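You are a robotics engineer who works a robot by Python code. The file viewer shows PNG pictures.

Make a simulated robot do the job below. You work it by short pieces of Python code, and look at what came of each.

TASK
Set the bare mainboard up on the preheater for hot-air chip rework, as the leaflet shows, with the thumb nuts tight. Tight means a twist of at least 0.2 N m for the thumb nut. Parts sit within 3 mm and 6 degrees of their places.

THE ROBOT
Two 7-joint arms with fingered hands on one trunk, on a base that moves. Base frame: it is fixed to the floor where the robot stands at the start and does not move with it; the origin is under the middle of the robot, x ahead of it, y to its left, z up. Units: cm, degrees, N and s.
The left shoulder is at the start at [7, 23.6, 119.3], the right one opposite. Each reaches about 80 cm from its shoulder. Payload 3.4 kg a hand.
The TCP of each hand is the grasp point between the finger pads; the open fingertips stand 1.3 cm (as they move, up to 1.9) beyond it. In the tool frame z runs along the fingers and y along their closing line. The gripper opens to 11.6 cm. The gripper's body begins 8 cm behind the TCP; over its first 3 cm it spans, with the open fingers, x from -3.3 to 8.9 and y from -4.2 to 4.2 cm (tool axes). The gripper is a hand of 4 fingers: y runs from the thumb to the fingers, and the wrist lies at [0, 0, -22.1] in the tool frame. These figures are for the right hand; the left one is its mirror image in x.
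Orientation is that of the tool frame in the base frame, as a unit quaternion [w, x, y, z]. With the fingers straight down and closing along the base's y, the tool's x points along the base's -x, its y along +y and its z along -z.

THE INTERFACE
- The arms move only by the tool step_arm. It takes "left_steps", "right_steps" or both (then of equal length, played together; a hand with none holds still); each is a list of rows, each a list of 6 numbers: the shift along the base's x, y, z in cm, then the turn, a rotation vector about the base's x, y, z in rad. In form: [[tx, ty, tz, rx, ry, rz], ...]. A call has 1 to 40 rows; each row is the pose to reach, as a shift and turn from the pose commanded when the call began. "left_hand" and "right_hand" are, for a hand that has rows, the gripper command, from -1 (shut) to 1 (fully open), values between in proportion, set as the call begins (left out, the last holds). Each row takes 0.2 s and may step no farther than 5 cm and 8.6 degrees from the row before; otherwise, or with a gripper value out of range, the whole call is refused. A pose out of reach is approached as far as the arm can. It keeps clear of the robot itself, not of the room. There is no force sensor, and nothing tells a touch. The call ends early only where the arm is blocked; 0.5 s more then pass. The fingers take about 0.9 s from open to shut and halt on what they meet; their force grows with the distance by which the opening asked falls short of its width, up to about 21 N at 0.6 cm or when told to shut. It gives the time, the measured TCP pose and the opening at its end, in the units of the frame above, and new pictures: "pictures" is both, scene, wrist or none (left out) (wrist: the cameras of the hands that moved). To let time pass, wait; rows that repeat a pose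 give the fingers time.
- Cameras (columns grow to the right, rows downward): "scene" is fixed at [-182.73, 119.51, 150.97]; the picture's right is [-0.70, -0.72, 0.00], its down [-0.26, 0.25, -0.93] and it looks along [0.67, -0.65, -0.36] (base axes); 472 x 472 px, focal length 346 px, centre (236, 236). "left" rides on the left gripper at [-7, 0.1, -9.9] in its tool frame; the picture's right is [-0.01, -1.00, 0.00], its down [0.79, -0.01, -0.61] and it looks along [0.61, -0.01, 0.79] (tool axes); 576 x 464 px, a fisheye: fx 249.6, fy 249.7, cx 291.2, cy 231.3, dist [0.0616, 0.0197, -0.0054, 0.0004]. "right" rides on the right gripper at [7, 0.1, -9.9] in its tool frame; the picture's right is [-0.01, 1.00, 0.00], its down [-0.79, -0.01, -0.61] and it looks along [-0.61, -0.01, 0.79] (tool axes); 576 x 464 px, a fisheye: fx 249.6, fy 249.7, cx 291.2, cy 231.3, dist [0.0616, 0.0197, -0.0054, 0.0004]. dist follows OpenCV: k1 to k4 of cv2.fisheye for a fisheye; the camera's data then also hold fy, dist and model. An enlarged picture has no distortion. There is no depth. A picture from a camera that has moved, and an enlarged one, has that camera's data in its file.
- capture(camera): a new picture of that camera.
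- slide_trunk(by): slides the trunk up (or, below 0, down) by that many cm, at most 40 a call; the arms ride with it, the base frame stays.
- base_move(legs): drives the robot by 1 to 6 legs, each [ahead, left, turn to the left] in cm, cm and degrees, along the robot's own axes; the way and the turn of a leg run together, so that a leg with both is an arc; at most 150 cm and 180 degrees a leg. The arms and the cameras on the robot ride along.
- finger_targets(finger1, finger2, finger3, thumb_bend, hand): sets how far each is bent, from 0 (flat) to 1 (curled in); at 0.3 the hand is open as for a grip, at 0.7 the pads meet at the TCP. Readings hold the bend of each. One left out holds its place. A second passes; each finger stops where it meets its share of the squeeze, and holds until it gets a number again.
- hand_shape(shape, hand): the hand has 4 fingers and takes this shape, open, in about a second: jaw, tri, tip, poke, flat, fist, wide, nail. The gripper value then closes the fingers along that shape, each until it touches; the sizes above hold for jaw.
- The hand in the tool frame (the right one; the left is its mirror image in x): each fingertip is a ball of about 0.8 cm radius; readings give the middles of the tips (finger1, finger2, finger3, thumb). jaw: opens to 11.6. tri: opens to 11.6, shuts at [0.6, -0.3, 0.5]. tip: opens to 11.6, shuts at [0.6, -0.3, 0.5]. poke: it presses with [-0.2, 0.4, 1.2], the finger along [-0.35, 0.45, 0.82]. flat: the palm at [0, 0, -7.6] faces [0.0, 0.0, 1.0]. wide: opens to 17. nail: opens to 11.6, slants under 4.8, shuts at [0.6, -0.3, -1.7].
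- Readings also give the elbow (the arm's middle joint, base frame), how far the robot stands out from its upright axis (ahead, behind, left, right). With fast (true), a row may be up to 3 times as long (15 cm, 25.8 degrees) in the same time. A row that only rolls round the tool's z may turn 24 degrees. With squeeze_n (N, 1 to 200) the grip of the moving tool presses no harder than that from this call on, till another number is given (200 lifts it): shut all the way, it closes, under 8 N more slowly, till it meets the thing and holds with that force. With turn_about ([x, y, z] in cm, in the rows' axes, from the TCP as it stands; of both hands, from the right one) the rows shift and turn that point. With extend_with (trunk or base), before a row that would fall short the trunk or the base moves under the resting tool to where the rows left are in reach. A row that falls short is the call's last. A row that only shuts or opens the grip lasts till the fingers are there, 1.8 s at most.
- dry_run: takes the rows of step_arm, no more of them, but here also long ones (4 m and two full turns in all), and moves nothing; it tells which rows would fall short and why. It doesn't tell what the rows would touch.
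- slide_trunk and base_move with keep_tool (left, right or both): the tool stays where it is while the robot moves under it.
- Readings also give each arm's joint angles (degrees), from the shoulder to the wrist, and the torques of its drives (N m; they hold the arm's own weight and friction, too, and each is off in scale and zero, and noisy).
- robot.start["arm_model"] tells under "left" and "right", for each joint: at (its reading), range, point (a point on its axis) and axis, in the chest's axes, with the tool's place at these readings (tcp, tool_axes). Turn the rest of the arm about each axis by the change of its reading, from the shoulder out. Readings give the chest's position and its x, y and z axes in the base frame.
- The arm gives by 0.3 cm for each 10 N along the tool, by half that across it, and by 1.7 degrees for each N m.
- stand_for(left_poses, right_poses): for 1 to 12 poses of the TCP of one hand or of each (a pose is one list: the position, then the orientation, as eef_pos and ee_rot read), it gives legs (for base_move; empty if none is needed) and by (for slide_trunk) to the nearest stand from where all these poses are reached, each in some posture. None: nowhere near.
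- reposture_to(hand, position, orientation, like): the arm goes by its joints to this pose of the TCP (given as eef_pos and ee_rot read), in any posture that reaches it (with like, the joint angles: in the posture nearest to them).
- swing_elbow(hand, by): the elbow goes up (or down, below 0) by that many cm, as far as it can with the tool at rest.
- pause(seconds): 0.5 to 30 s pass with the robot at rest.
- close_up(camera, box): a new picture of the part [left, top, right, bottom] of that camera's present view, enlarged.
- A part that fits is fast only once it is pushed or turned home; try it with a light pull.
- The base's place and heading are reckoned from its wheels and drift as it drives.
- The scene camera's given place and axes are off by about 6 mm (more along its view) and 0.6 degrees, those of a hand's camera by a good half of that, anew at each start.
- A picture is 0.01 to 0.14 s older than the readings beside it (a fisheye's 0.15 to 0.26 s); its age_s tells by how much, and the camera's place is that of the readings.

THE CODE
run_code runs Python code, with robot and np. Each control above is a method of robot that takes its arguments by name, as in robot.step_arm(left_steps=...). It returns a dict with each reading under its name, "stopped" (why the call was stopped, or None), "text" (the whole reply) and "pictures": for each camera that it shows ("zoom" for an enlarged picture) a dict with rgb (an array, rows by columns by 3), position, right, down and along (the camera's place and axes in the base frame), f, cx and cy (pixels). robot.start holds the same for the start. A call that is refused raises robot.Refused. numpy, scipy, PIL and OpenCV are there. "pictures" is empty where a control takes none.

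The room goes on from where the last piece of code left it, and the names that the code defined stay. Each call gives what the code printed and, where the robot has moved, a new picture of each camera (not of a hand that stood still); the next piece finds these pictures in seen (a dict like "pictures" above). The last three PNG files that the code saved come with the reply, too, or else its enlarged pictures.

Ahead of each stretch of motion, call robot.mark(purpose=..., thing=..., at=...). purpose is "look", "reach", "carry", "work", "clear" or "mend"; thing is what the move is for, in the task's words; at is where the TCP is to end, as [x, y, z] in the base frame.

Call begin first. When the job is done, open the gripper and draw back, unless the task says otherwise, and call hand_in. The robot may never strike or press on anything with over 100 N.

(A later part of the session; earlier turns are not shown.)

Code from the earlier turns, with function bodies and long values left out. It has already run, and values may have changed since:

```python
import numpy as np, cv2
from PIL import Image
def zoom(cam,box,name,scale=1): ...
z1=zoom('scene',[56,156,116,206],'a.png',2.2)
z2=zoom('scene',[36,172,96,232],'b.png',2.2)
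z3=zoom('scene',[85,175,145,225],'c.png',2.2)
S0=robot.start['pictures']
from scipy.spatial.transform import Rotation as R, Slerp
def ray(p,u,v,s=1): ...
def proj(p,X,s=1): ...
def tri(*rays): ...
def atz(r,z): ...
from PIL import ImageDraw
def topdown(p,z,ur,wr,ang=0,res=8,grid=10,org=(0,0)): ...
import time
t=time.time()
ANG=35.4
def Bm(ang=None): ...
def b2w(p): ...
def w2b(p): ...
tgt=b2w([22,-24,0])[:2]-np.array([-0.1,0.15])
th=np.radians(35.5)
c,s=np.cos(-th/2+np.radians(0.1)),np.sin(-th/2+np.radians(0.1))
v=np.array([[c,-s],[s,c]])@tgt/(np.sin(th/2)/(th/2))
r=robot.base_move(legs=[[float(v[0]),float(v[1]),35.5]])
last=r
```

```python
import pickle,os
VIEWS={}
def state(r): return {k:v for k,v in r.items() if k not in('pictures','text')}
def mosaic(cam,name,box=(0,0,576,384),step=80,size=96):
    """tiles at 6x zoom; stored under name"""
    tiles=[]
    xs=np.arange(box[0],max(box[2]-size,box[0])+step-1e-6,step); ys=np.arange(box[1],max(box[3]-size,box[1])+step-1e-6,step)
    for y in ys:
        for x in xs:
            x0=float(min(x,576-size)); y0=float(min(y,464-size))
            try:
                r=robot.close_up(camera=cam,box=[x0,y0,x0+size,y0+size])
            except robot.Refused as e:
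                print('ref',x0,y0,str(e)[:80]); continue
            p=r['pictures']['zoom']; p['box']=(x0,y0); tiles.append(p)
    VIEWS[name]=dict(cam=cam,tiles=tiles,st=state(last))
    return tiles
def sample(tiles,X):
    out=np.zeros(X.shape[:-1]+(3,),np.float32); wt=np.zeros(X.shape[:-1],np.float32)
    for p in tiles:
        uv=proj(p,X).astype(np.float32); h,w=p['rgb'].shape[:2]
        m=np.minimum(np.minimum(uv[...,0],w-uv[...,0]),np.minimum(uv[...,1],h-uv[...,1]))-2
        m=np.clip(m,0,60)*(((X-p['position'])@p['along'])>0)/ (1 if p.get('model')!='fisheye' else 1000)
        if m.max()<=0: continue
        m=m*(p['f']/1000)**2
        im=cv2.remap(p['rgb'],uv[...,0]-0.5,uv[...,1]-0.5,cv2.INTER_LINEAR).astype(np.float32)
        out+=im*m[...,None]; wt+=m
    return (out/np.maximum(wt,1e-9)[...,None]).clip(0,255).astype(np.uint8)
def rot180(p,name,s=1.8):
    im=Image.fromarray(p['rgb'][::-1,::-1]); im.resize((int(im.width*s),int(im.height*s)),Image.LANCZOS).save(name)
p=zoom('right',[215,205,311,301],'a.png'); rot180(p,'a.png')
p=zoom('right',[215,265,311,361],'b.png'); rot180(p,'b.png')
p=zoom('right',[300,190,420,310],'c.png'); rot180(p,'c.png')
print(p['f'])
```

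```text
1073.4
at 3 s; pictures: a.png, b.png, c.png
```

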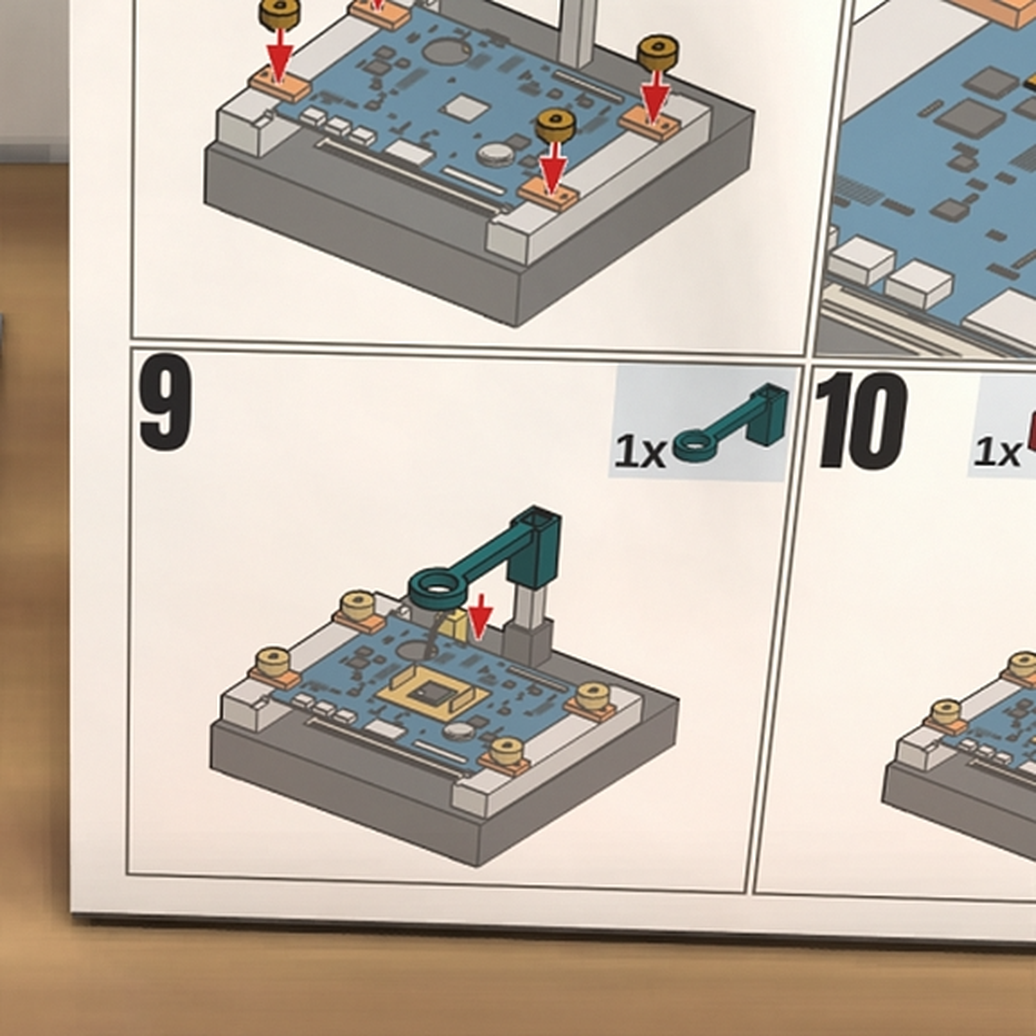

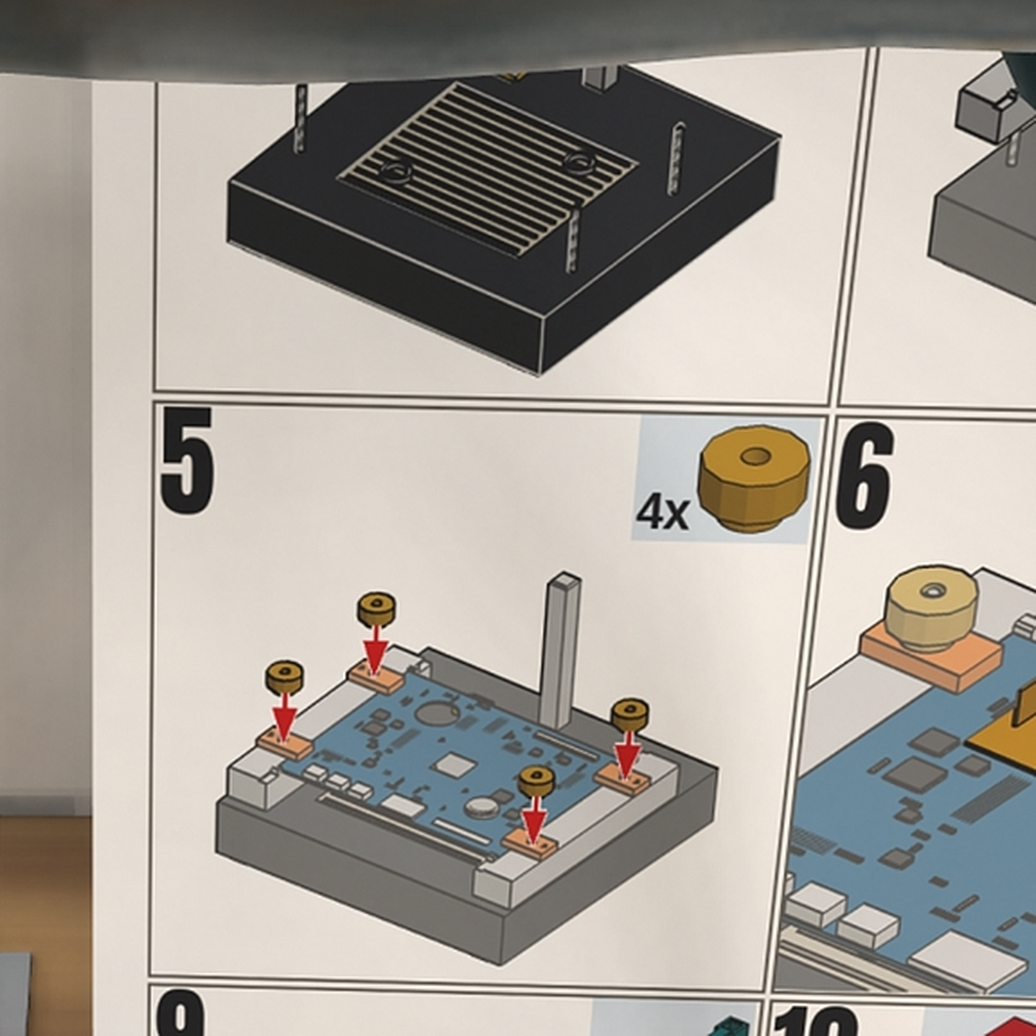

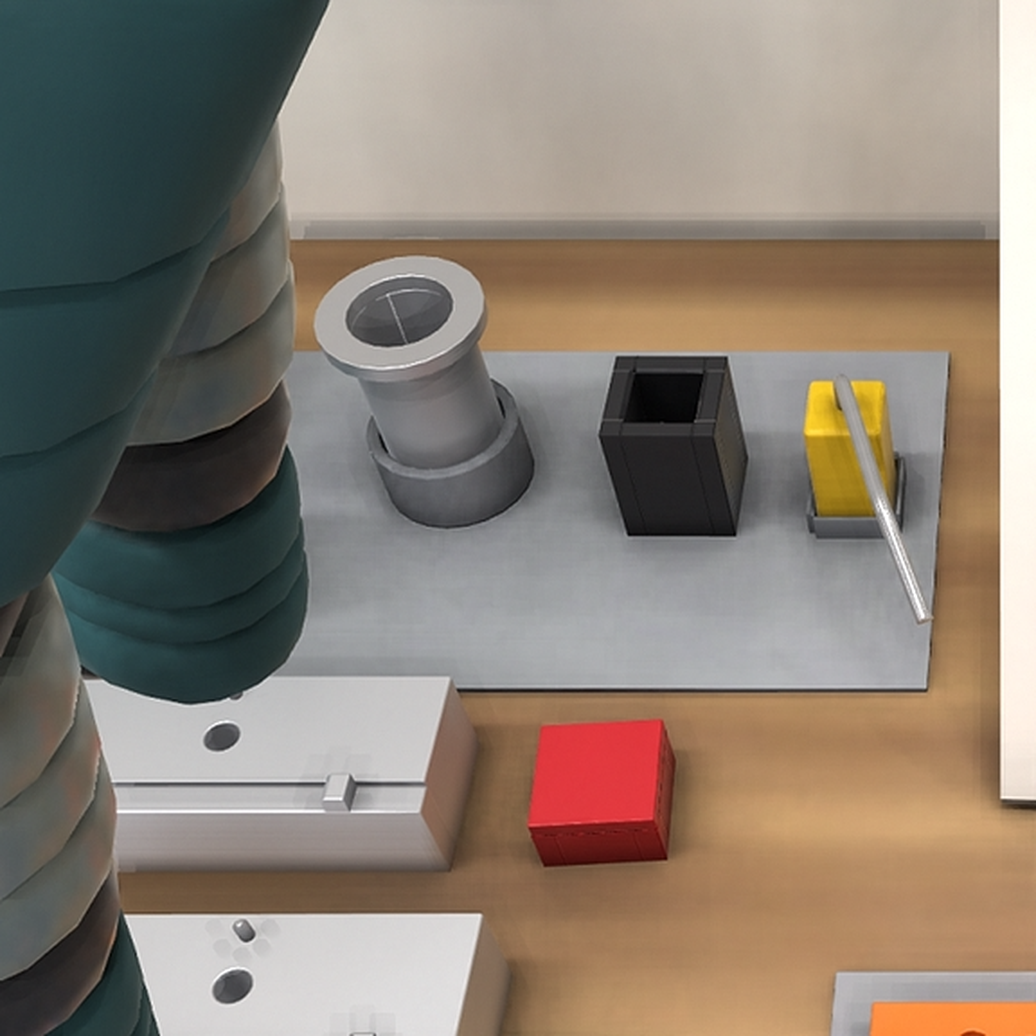

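```python
t=time.time()
T=mosaic('right','R1',box=(60,0,576,336))
VIEWS['R1']['full']=seen['right']
print(len(T),time.time()-t,[p['f'] for p in T][:10])
T=mosaic('left','L1',box=(320,0,576,256))
VIEWS['L1']['full']=seen['left']
def top(name,z,ur,wr,res=20,grid=5,fn='a.png',pts=None):
    us=np.arange(ur[1],ur[0],-1/res)-0.5/res; ws=np.arange(wr[1],wr[0],-1/res)-0.5/res
    B=Bm(); X=us[:,None,None]*B[:,0]+ws[None,:,None]*B[:,1]+np.array([0,0,z])
    V=VIEWS[name]
    im=Image.fromarray(sample(V['tiles']+([V['full']] if 'full' in V else []),X)); d=ImageDraw.Draw(im)
    if grid:
        for u in np.arange(np.ceil(ur[0]/grid)*grid,ur[1],grid):
            y=(ur[1]-u)*res; d.line([(0,y),(12,y)],fill=(255,0,0),width=1); d.text((14,y-5),f'{u:g}',fill=(255,0,0))
            for w in np.arange(np.ceil(wr[0]/grid)*grid,wr[1],grid):
                x=(wr[1]-w)*res; d.line([(x-3,y),(x+3,y)],fill=(255,0,0)); d.line([(x,y-3),(x,y+3)],fill=(255,0,0))
        for w in np.arange(np.ceil(wr[0]/grid)*grid,wr[1],grid):
            x=(wr[1]-w)*res; d.line([(x,0),(x,12)],fill=(255,0,0),width=1); d.text((x+2,12),f'{w:g}',fill=(255,0,0))
    if fn: im.save(fn)
    return im
top('R1',80.5,(48,100),(-70,-20),20,fn='a.png')
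top('L1',81.5,(45,95),(-45,5),20,fn='b.png')
top('R1',83.7,(48,98),(-35,15),20,fn='c.png')
```

```text
28 38.45829367637634 [383.5, 739.6, 891.3, 834.5, 660.4, 392.7, 400.1, 739.2, 1093.9, 1241.8]
at 3 s; pictures: a.png, b.png, c.png
```

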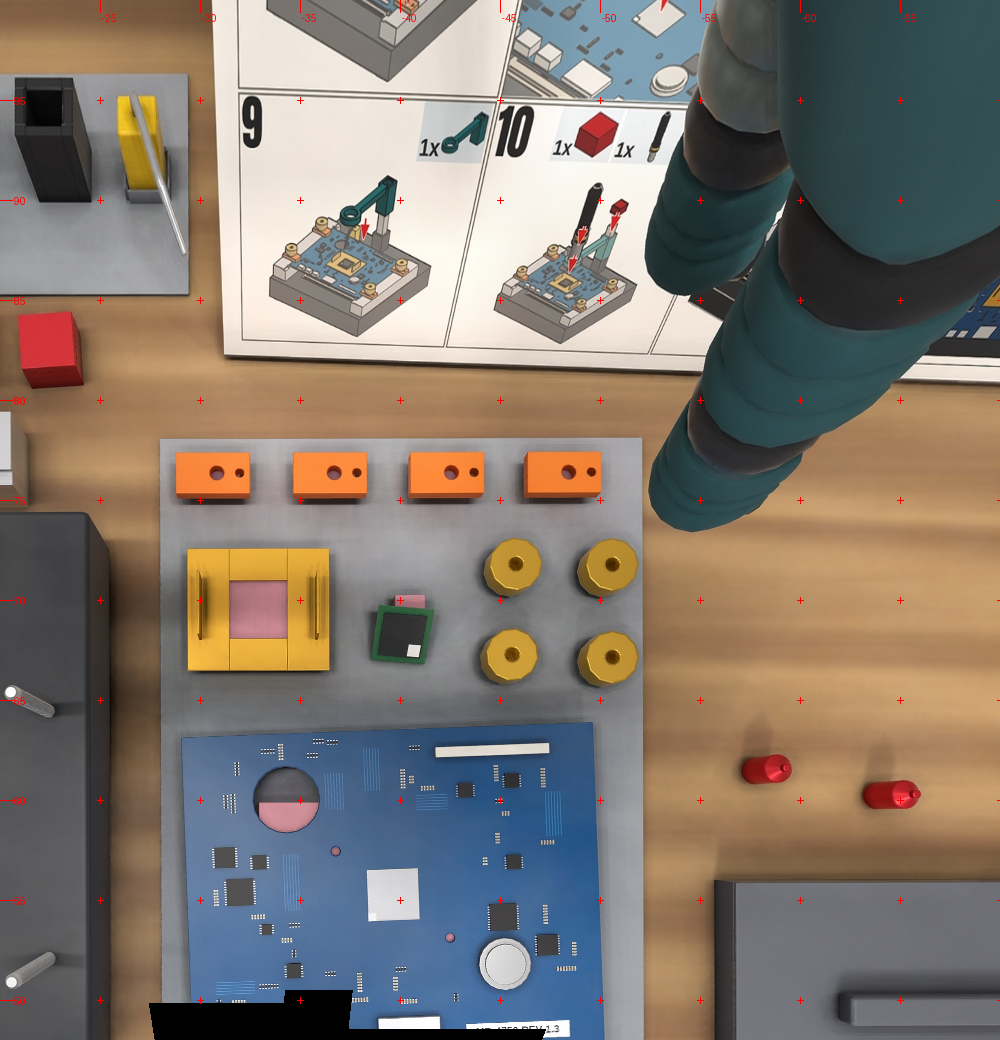

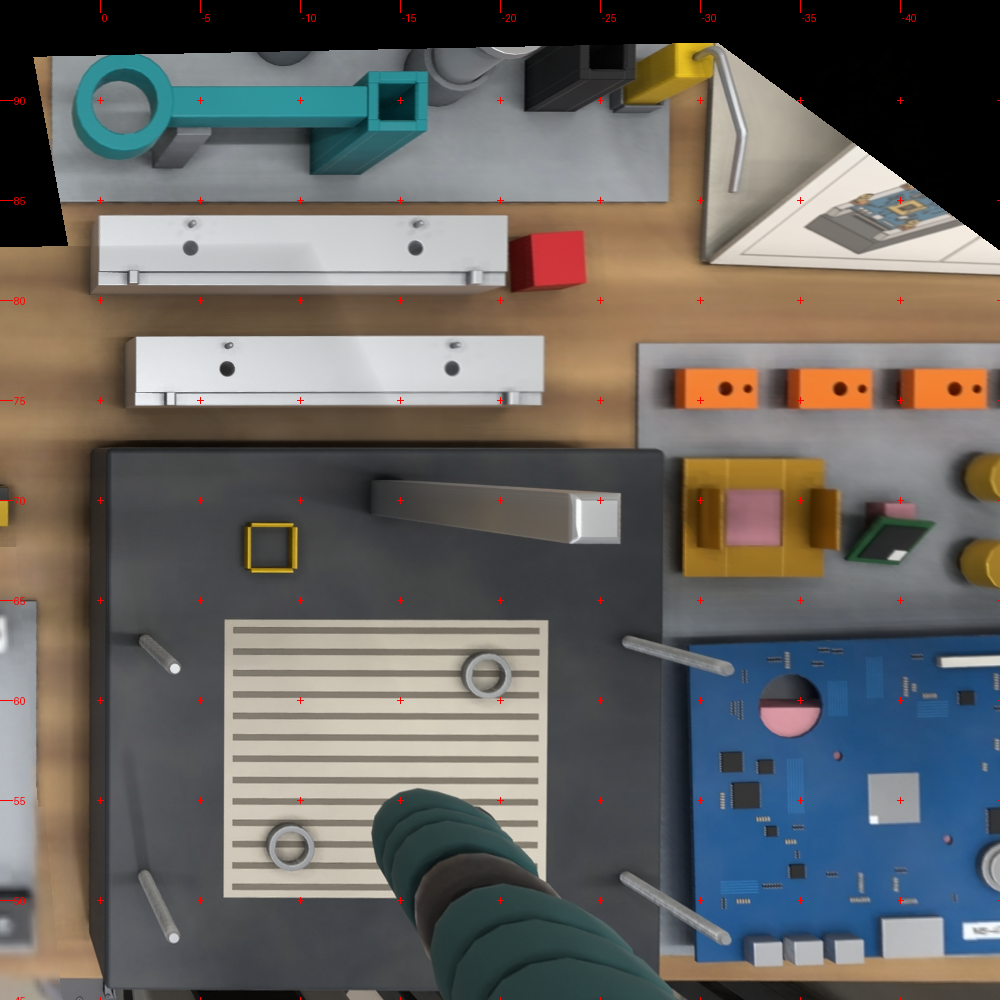

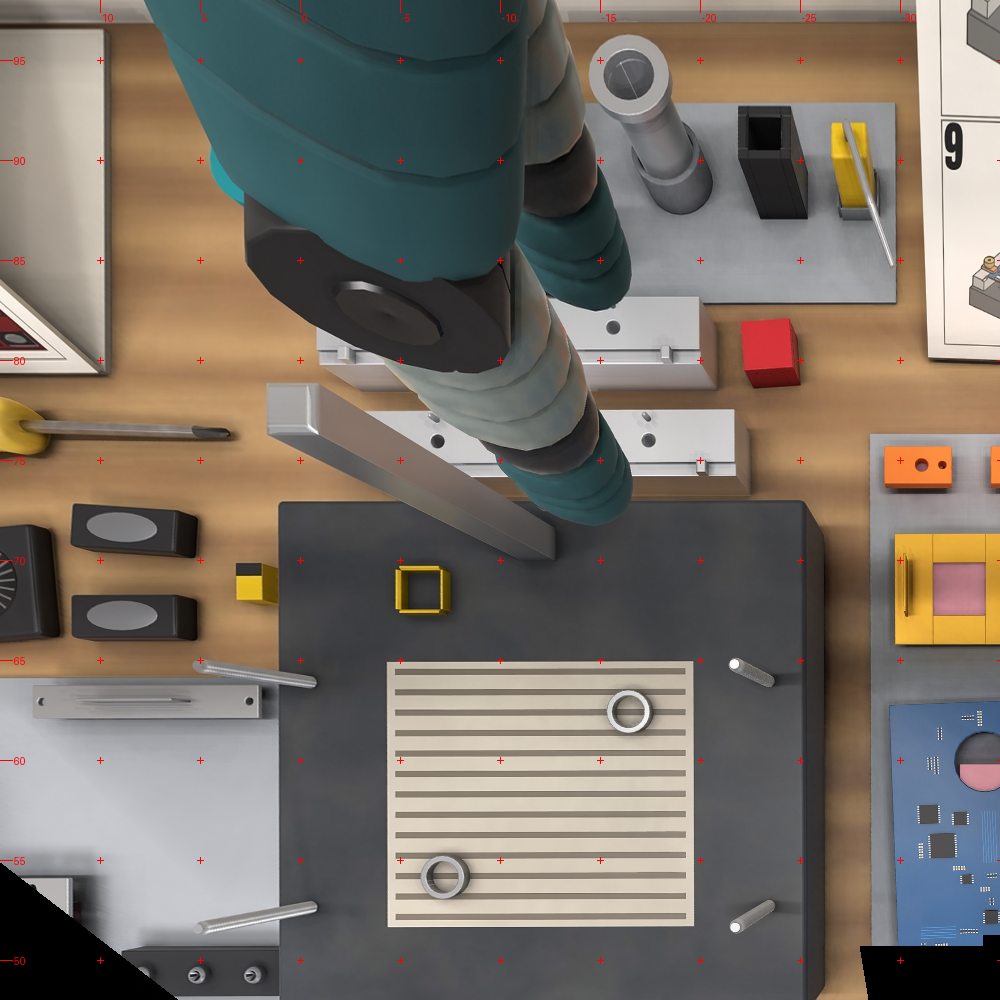

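```python
def q2R(q): return R.from_quat([q[1],q[2],q[3],q[0]])
def R2q(r):
    q=r.as_quat(); return [float(q[3]),float(q[0]),float(q[1]),float(q[2])]
RB=R.from_euler('z',ANG,degrees=True)
DOWN=R.from_quat([0,1,0,0])
def ori(yaw=0,pitch=0,roll=0):
    """bench-frame orientation: fingers down; pitch>0 tips fingers toward tool -x (ahead at yaw 0); yaw about the vertical"""
    return R.from_euler('z',yaw,degrees=True)*R.from_euler('y',-pitch,degrees=True)*R.from_euler('x',roll,degrees=True)*DOWN
def meas(h,r=None):
    r=last if r is None else r
    return w2b(r[h+'_eef_pos']), RB.inv()*q2R(r[h+'_ee_rot'])
CMD={h:meas(h) for h in('left','right')}
def ypr(Rr):
    e=(Rr*DOWN.inv()).as_euler('ZYX',degrees=True); return np.array([e[0],-e[1],e[2]])
def show(h,r=None):
    r=last if r is None else r
    p,Rr=meas(h,r)
    print(f"t={r['clock']} {h}: p={p} ypr={ypr(Rr)} dcmd={p-CMD[h][0]} drot={np.degrees((Rr*CMD[h][1].inv()).as_rotvec())} w={r[h+'_gripper_width']} q={r[h+'_joint angles']} tq={r[h+'_joint torques']} stop={r['stopped']}")
def path(start,wps,v=4.0,wv=7.5,smooth=True,hold=0,blend=2.0,endslow=1.0):
    """dense path through waypoints [(p,R)], corners rounded, eased in and out; v cm and wv deg per row"""
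    P=[np.array(start[0],float)];Q=[start[1]]
    for p,q in wps:
        P.append(np.array(p,float));Q.append(Q[-1] if q is None else q)
    pts=[P[0]];rs=[Q[0]];T=[0.0]
    for i in range(1,len(P)):
        dp=P[i]-P[i-1]; dr=(Q[i]*Q[i-1].inv()).as_rotvec()
        d=max(np.linalg.norm(dp)/v,np.degrees(np.linalg.norm(dr))/wv,1e-3)
        n=max(int(np.ceil(d*20)),2)
        for k in range(1,n+1):
            pts.append(P[i-1]+dp*k/n); rs.append(R.from_rotvec(dr*k/n)*Q[i-1]); T.append(T[-1]+d/n)
    pts=np.array(pts);T=np.array(T)
    if len(P)>2 and blend>0:
        s=np.r_[0,np.cumsum(np.linalg.norm(np.diff(pts,axis=0),axis=1))]+np.arange(len(pts))*1e-7
        new=pts.copy()
        for i in range(len(pts)):
            b=min(blend,s[i],s[-1]-s[i])
            if b>1e-3:
                ss=np.linspace(s[i]-b,s[i]+b,21); new[i]=[np.interp(ss,s,pts[:,k]).mean() for k in range(3)]
        pts=new
    L=T[-1]
    if smooth:
        a=min(2.0,L); b=min(2.0*endslow,L*endslow); tot=L+a/2+b/2
        if a+b>tot: k=tot/(a+b); a*=k;b*=k; tot=L+a/2+b/2
        n=max(int(np.ceil(tot)),1); tt=np.linspace(0,tot,400)
        vv=np.minimum(1,np.minimum(tt/max(a,1e-6),(tot-tt)/max(b,1e-6))); ss=np.cumsum(vv); ss=ss/ss[-1]*L
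        ts=np.interp(np.arange(1,n+1)*tot/n,tt,ss)
    else:
        n=max(int(np.ceil(L-1e-6)),1); ts=np.arange(1,n+1)*L/n
    ts=np.clip(ts,0,L); sl=Slerp(T,R.concatenate(rs))
    out=[(np.array([np.interp(t,T,pts[:,k]) for k in range(3)]),sl(t)) for t in ts]
    out[-1]=(P[-1],Q[-1])
    return out+[out[-1]]*hold
def torows(h,poses,start=None):
    p0,R0=CMD[h] if start is None else start
    return [[float(x) for x in np.r_[b2w(p-p0),b2w((q*R0.inv()).as_rotvec())]] for p,q in poses]
def gval(w): return float(np.clip(w/11.6*2-1,-1,1))
def play(left=None,right=None,lh=None,rh=None,quiet=False,**kw):
    global last
    n=max(len(left or []),len(right or []))
    if left: left=list(left)+[left[-1]]*(n-len(left))
    if right: right=list(right)+[right[-1]]*(n-len(right))
    for i in range(0,n,40):
        a=dict(kw)
        for h,ps,g in(('left',left,lh),('right',right,rh)):
            if ps:
                a[h+'_steps']=torows(h,ps[i:i+40])
                if g is not None and i==0: a[h+'_hand']=g
        r=robot.step_arm(**a); last=r
        for h,ps in(('left',left),('right',right)):
            if ps: CMD[h]=ps[min(i+40,n)-1]
        if r['stopped']:
            print('STOPPED',r['text']); break
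    if not quiet:
        for h,ps in(('left',left),('right',right)):
            if ps: show(h)
    return r
def go(h,wps,g=None,quiet=False,kw={},**k):
    ps=path(CMD[h],wps,**k)
    return play(**{h:ps,h[0]+'h':g},quiet=quiet,**kw)
def dry(h,wps,start=None):
    ps=[(np.array(p,float),q) for p,q in wps]
    r=robot.dry_run(**{h+'_steps':torows(h,ps)}); print(r['text']); return r
def mark(purpose,thing,at): robot.mark(purpose=purpose,thing=thing,at=[round(float(x),1) for x in b2w(at)])
show('left');show('right')
tg=([69,-58,107],ori(0,26))
dry('right',[tg])
```

```text
t=3.0 left: p=[ 64.92   7.93 109.96] ypr=[ 0.6  -0.14 -0.07] dcmd=[0. 0. 0.] drot=[0. 0. 0.] w=11.6 q=[-19.9, 129.0, 25.8, 107.4, -54.9, 80.4, -60.0] tq=[7.66, 6.85, 4.72, -3.11, -0.01, -0.05, -0.13] stop=None
t=3.0 right: p=[ 65.92 -33.54 105.38] ypr=[ 0.49 -0.18 -0.18] dcmd=[0. 0. 0.] drot=[0. 0. 0.] w=11.56 q=[77.3, 30.6, -60.5, 104.9, -95.4, 114.8, 160.3] tq=[12.61, 0.34, 5.7, 0.17, 0.03, -0.15, -0.15] stop=None
every row is in reach
right fingertips at the last pose, as now bent (base frame): [[84.7, -2.8, 105.9], [87.5, -0.9, 107.5], [95.2, -11.6, 107.5], [92.4, -13.6, 105.8]]
at 3 s; pictures: scene
```

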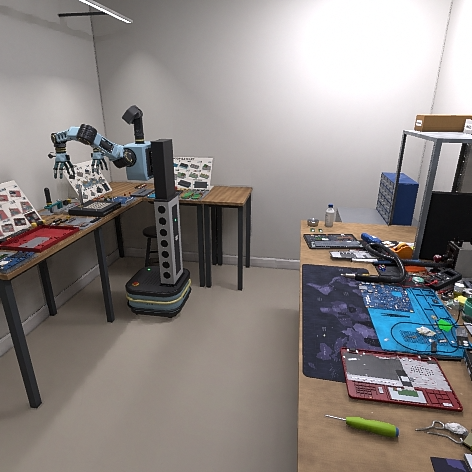

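```python
mark('look','leaflet',tg[0])
r=go('right',[tg])
r=robot.capture(camera='right'); full=r['pictures']['right']; rot180(full,'a.png',1.8)
```

```text
t=5.9 right: p=[ 68.99 -57.9  107.06] ypr=[-0.31 25.99  0.15] dcmd=[-0.01  0.1   0.06] drot=[ 0.14  0.01 -0.25] w=11.56 q=[74.6, 85.7, -59.9, 123.4, -98.6, 82.3, 128.1] tq=[7.87, 3.26, 5.91, -0.75, -0.1, -0.37, -0.03] stop=None
at 6 s; pictures: scene, right, a.png
```

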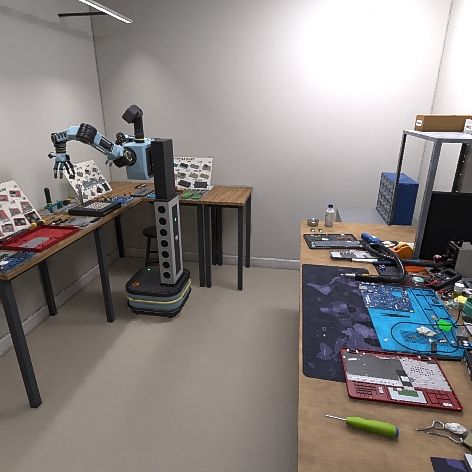

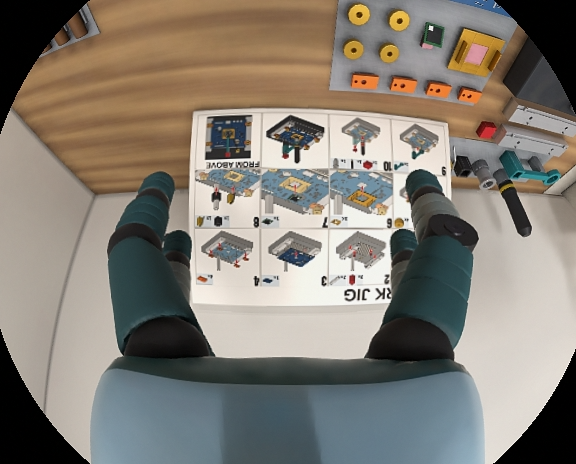

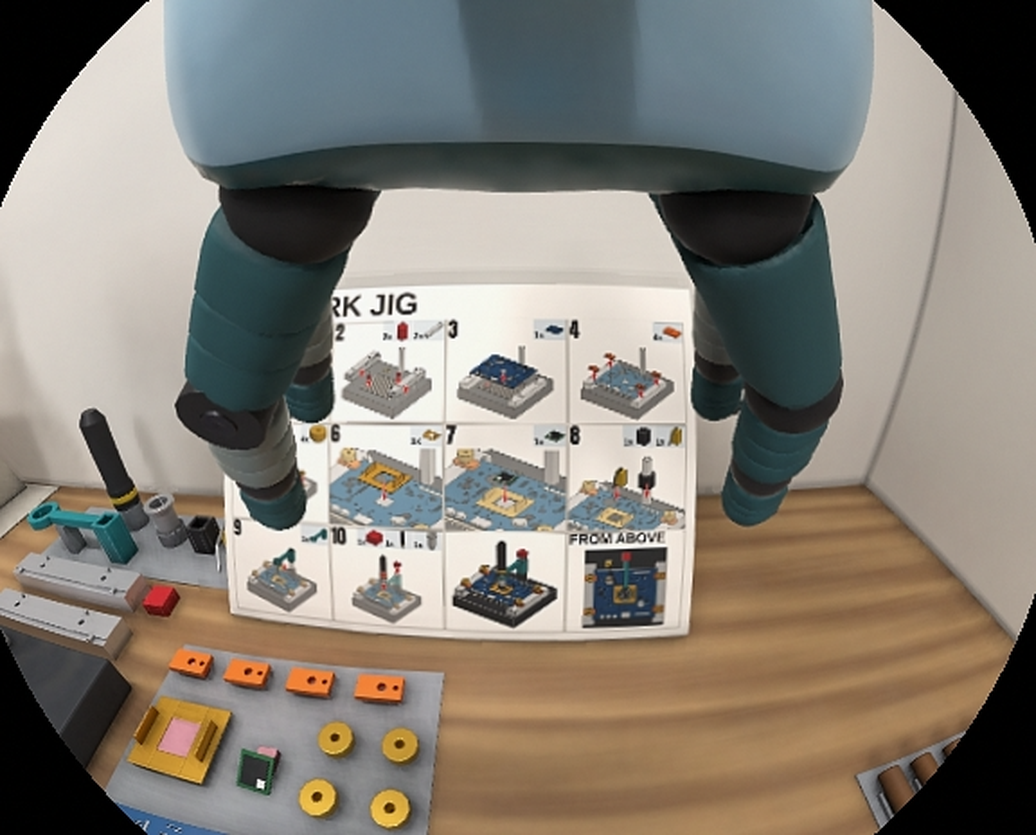

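```python
def pan(cx,cy,fn,hs=36):
    p=robot.close_up(camera='right',box=[cx-hs,cy-hs,cx+hs,cy+hs])['pictures']['zoom']; rot180(p,fn,1.9); return p
P2=pan(360,257,'a.png');P3=pan(294,257,'b.png');P4=pan(226,257,'c.png')
```

```text
at 6 s; pictures: a.png, b.png, c.png
```

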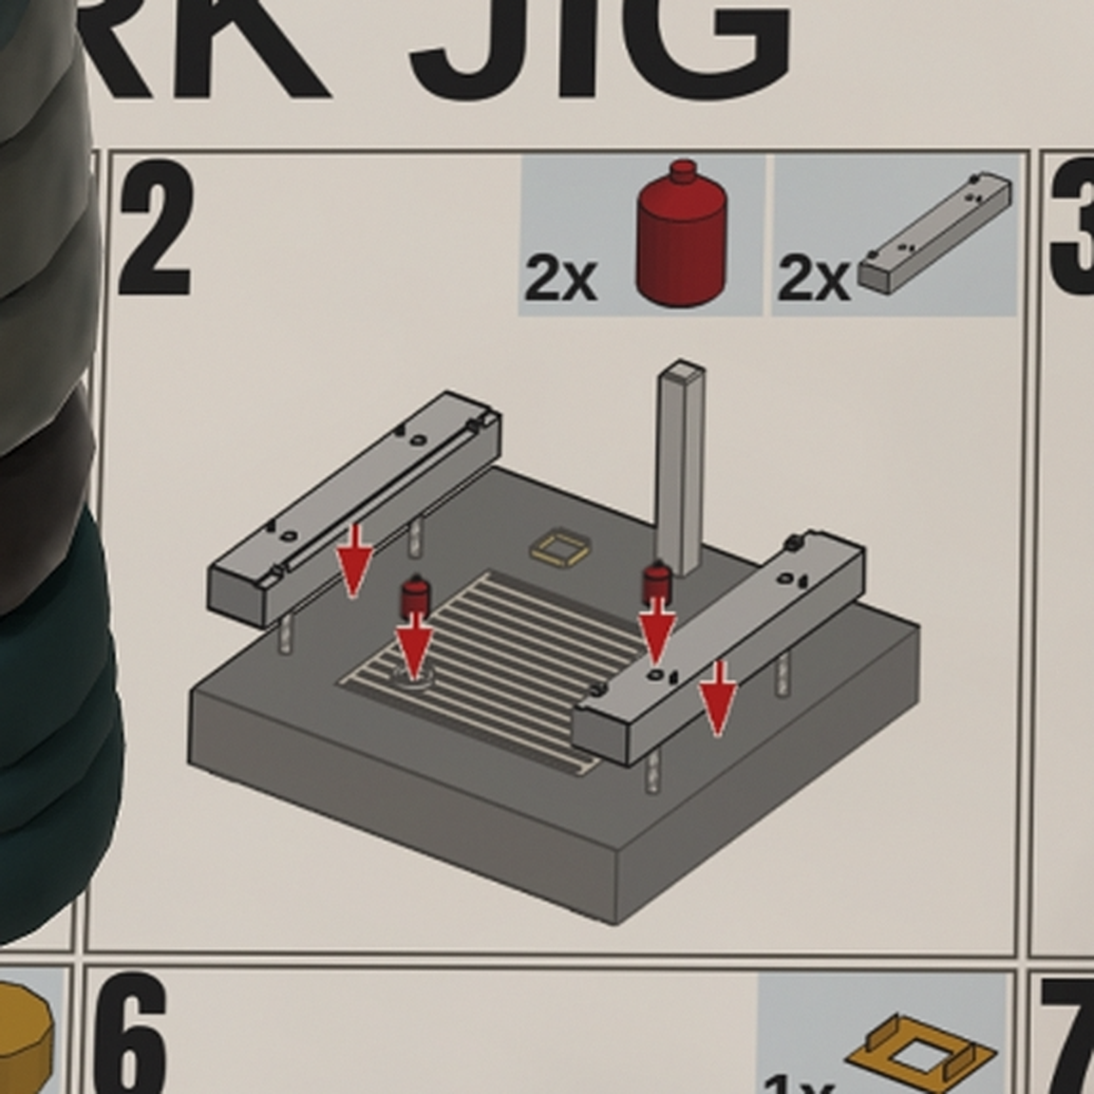

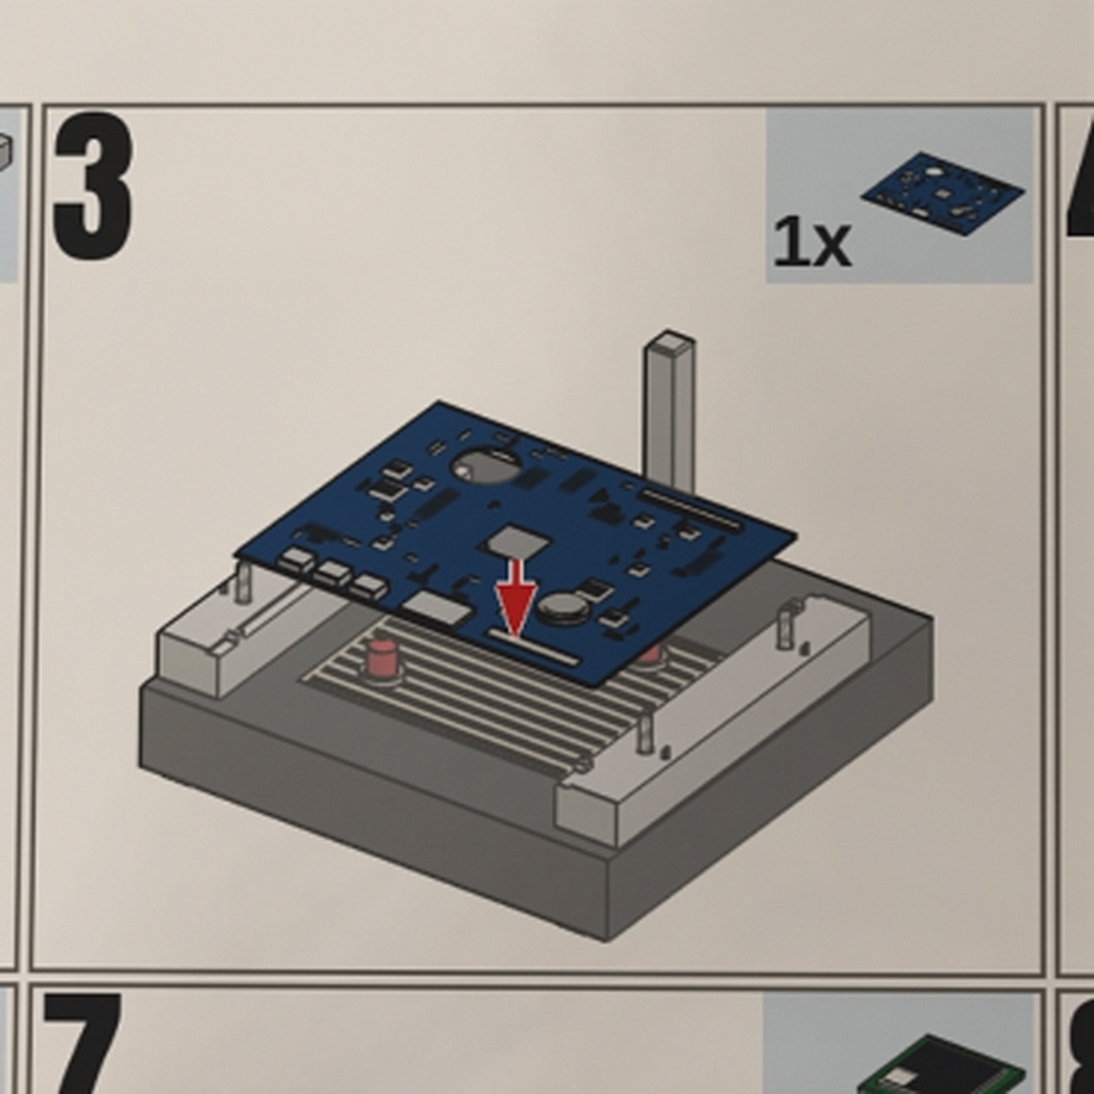

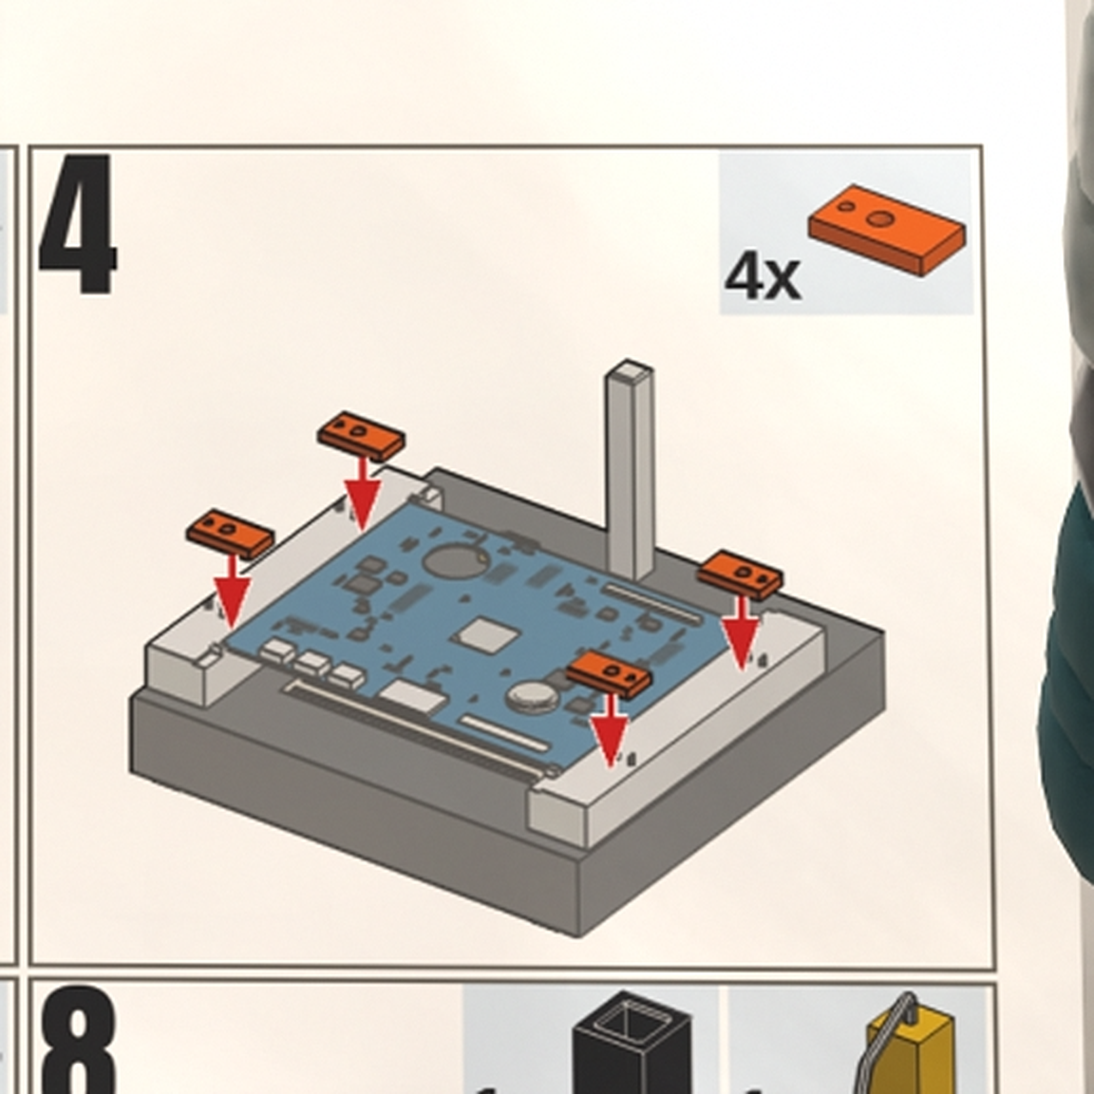

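```python
P6=pan(361,198,'a.png');P7=pan(294,198,'b.png');P8=pan(226,198,'c.png')
```

```text
at 6 s; pictures: a.png, b.png, c.png
```

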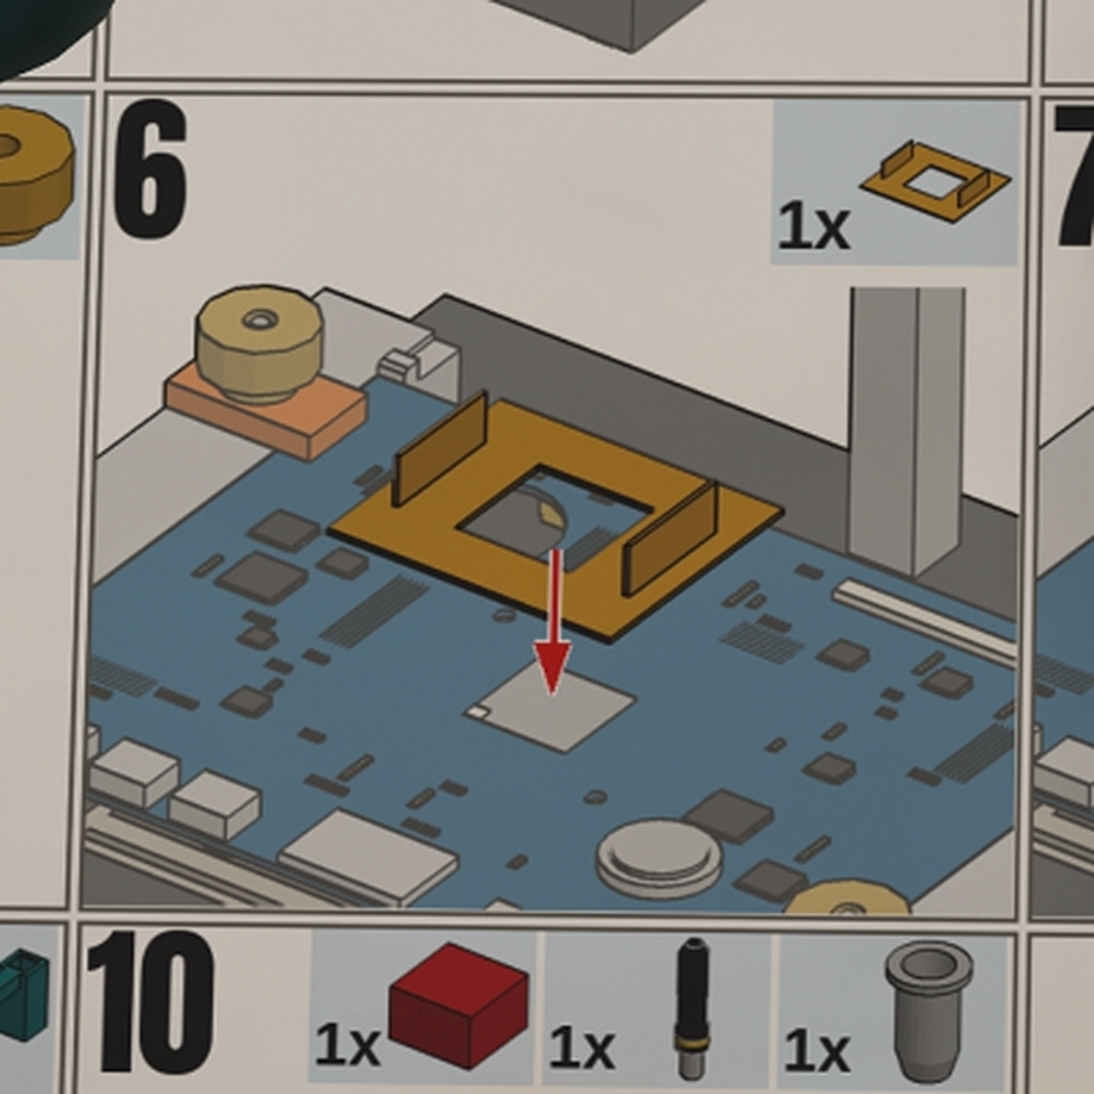

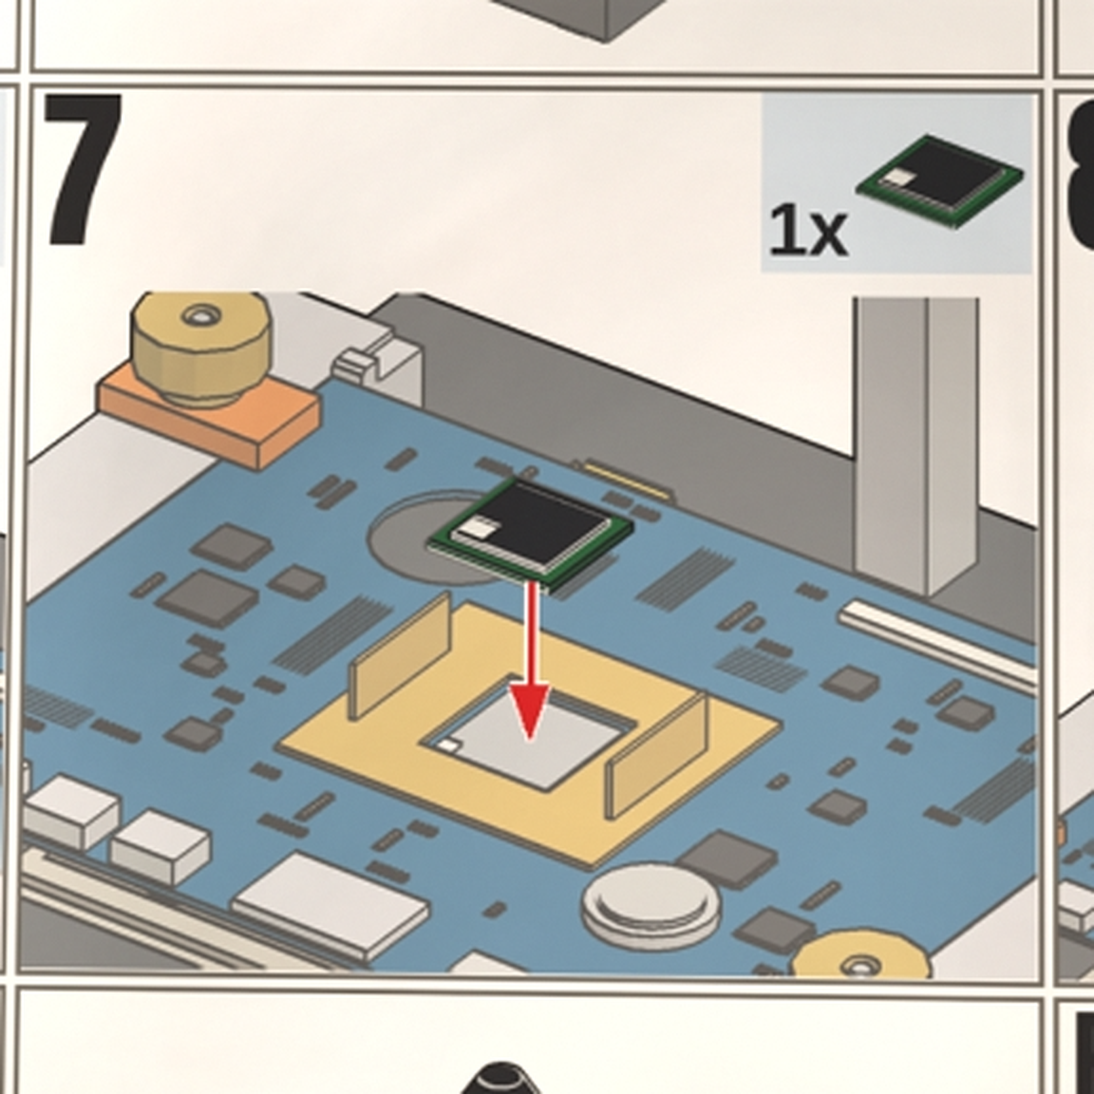

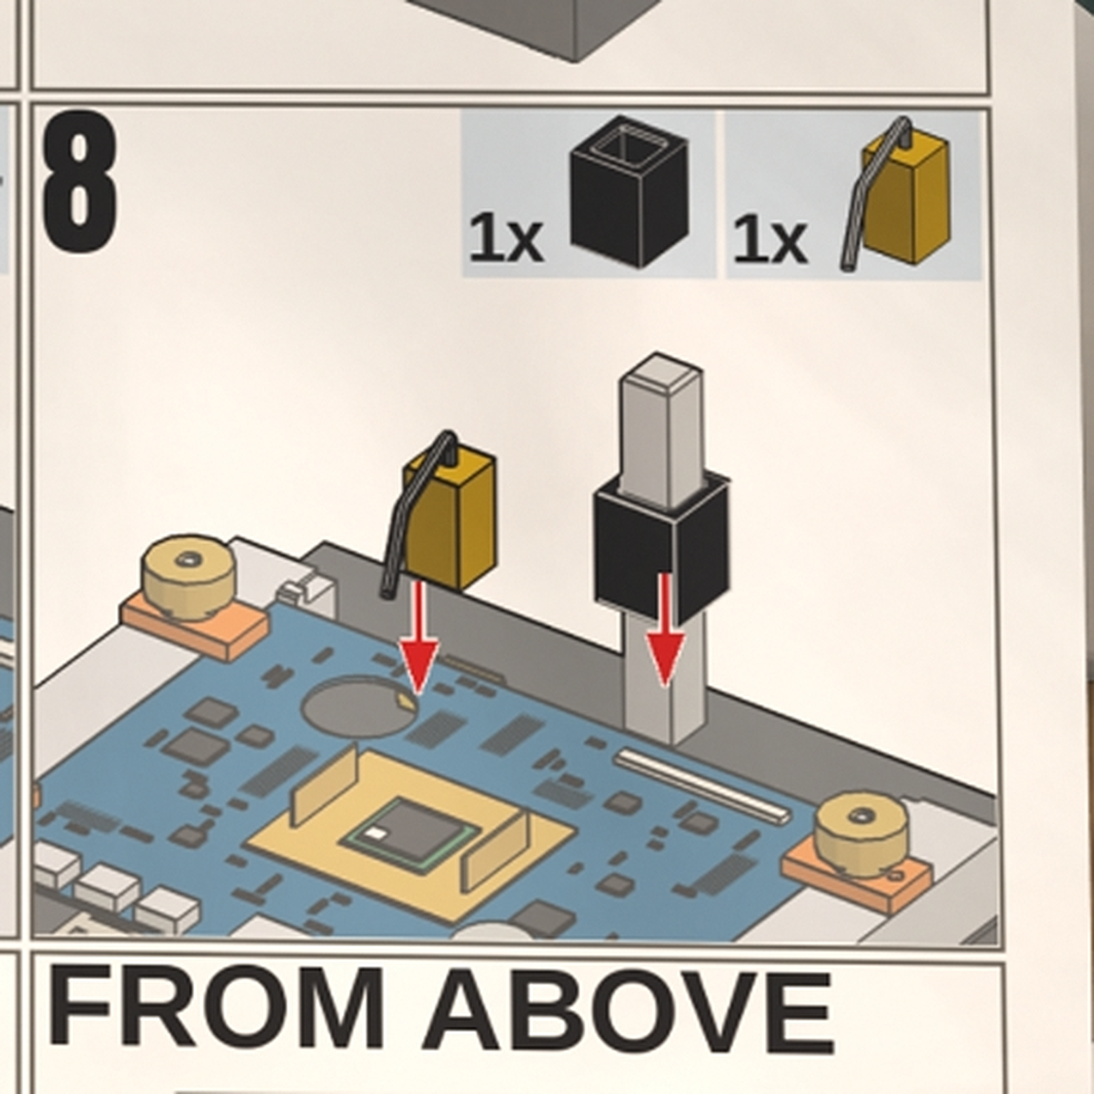

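```python
P10=pan(361,142,'a.png');P11=pan(294,141,'b.png');P12=pan(227,140,'c.png')
```

```text
at 6 s; pictures: a.png, b.png, c.png
```

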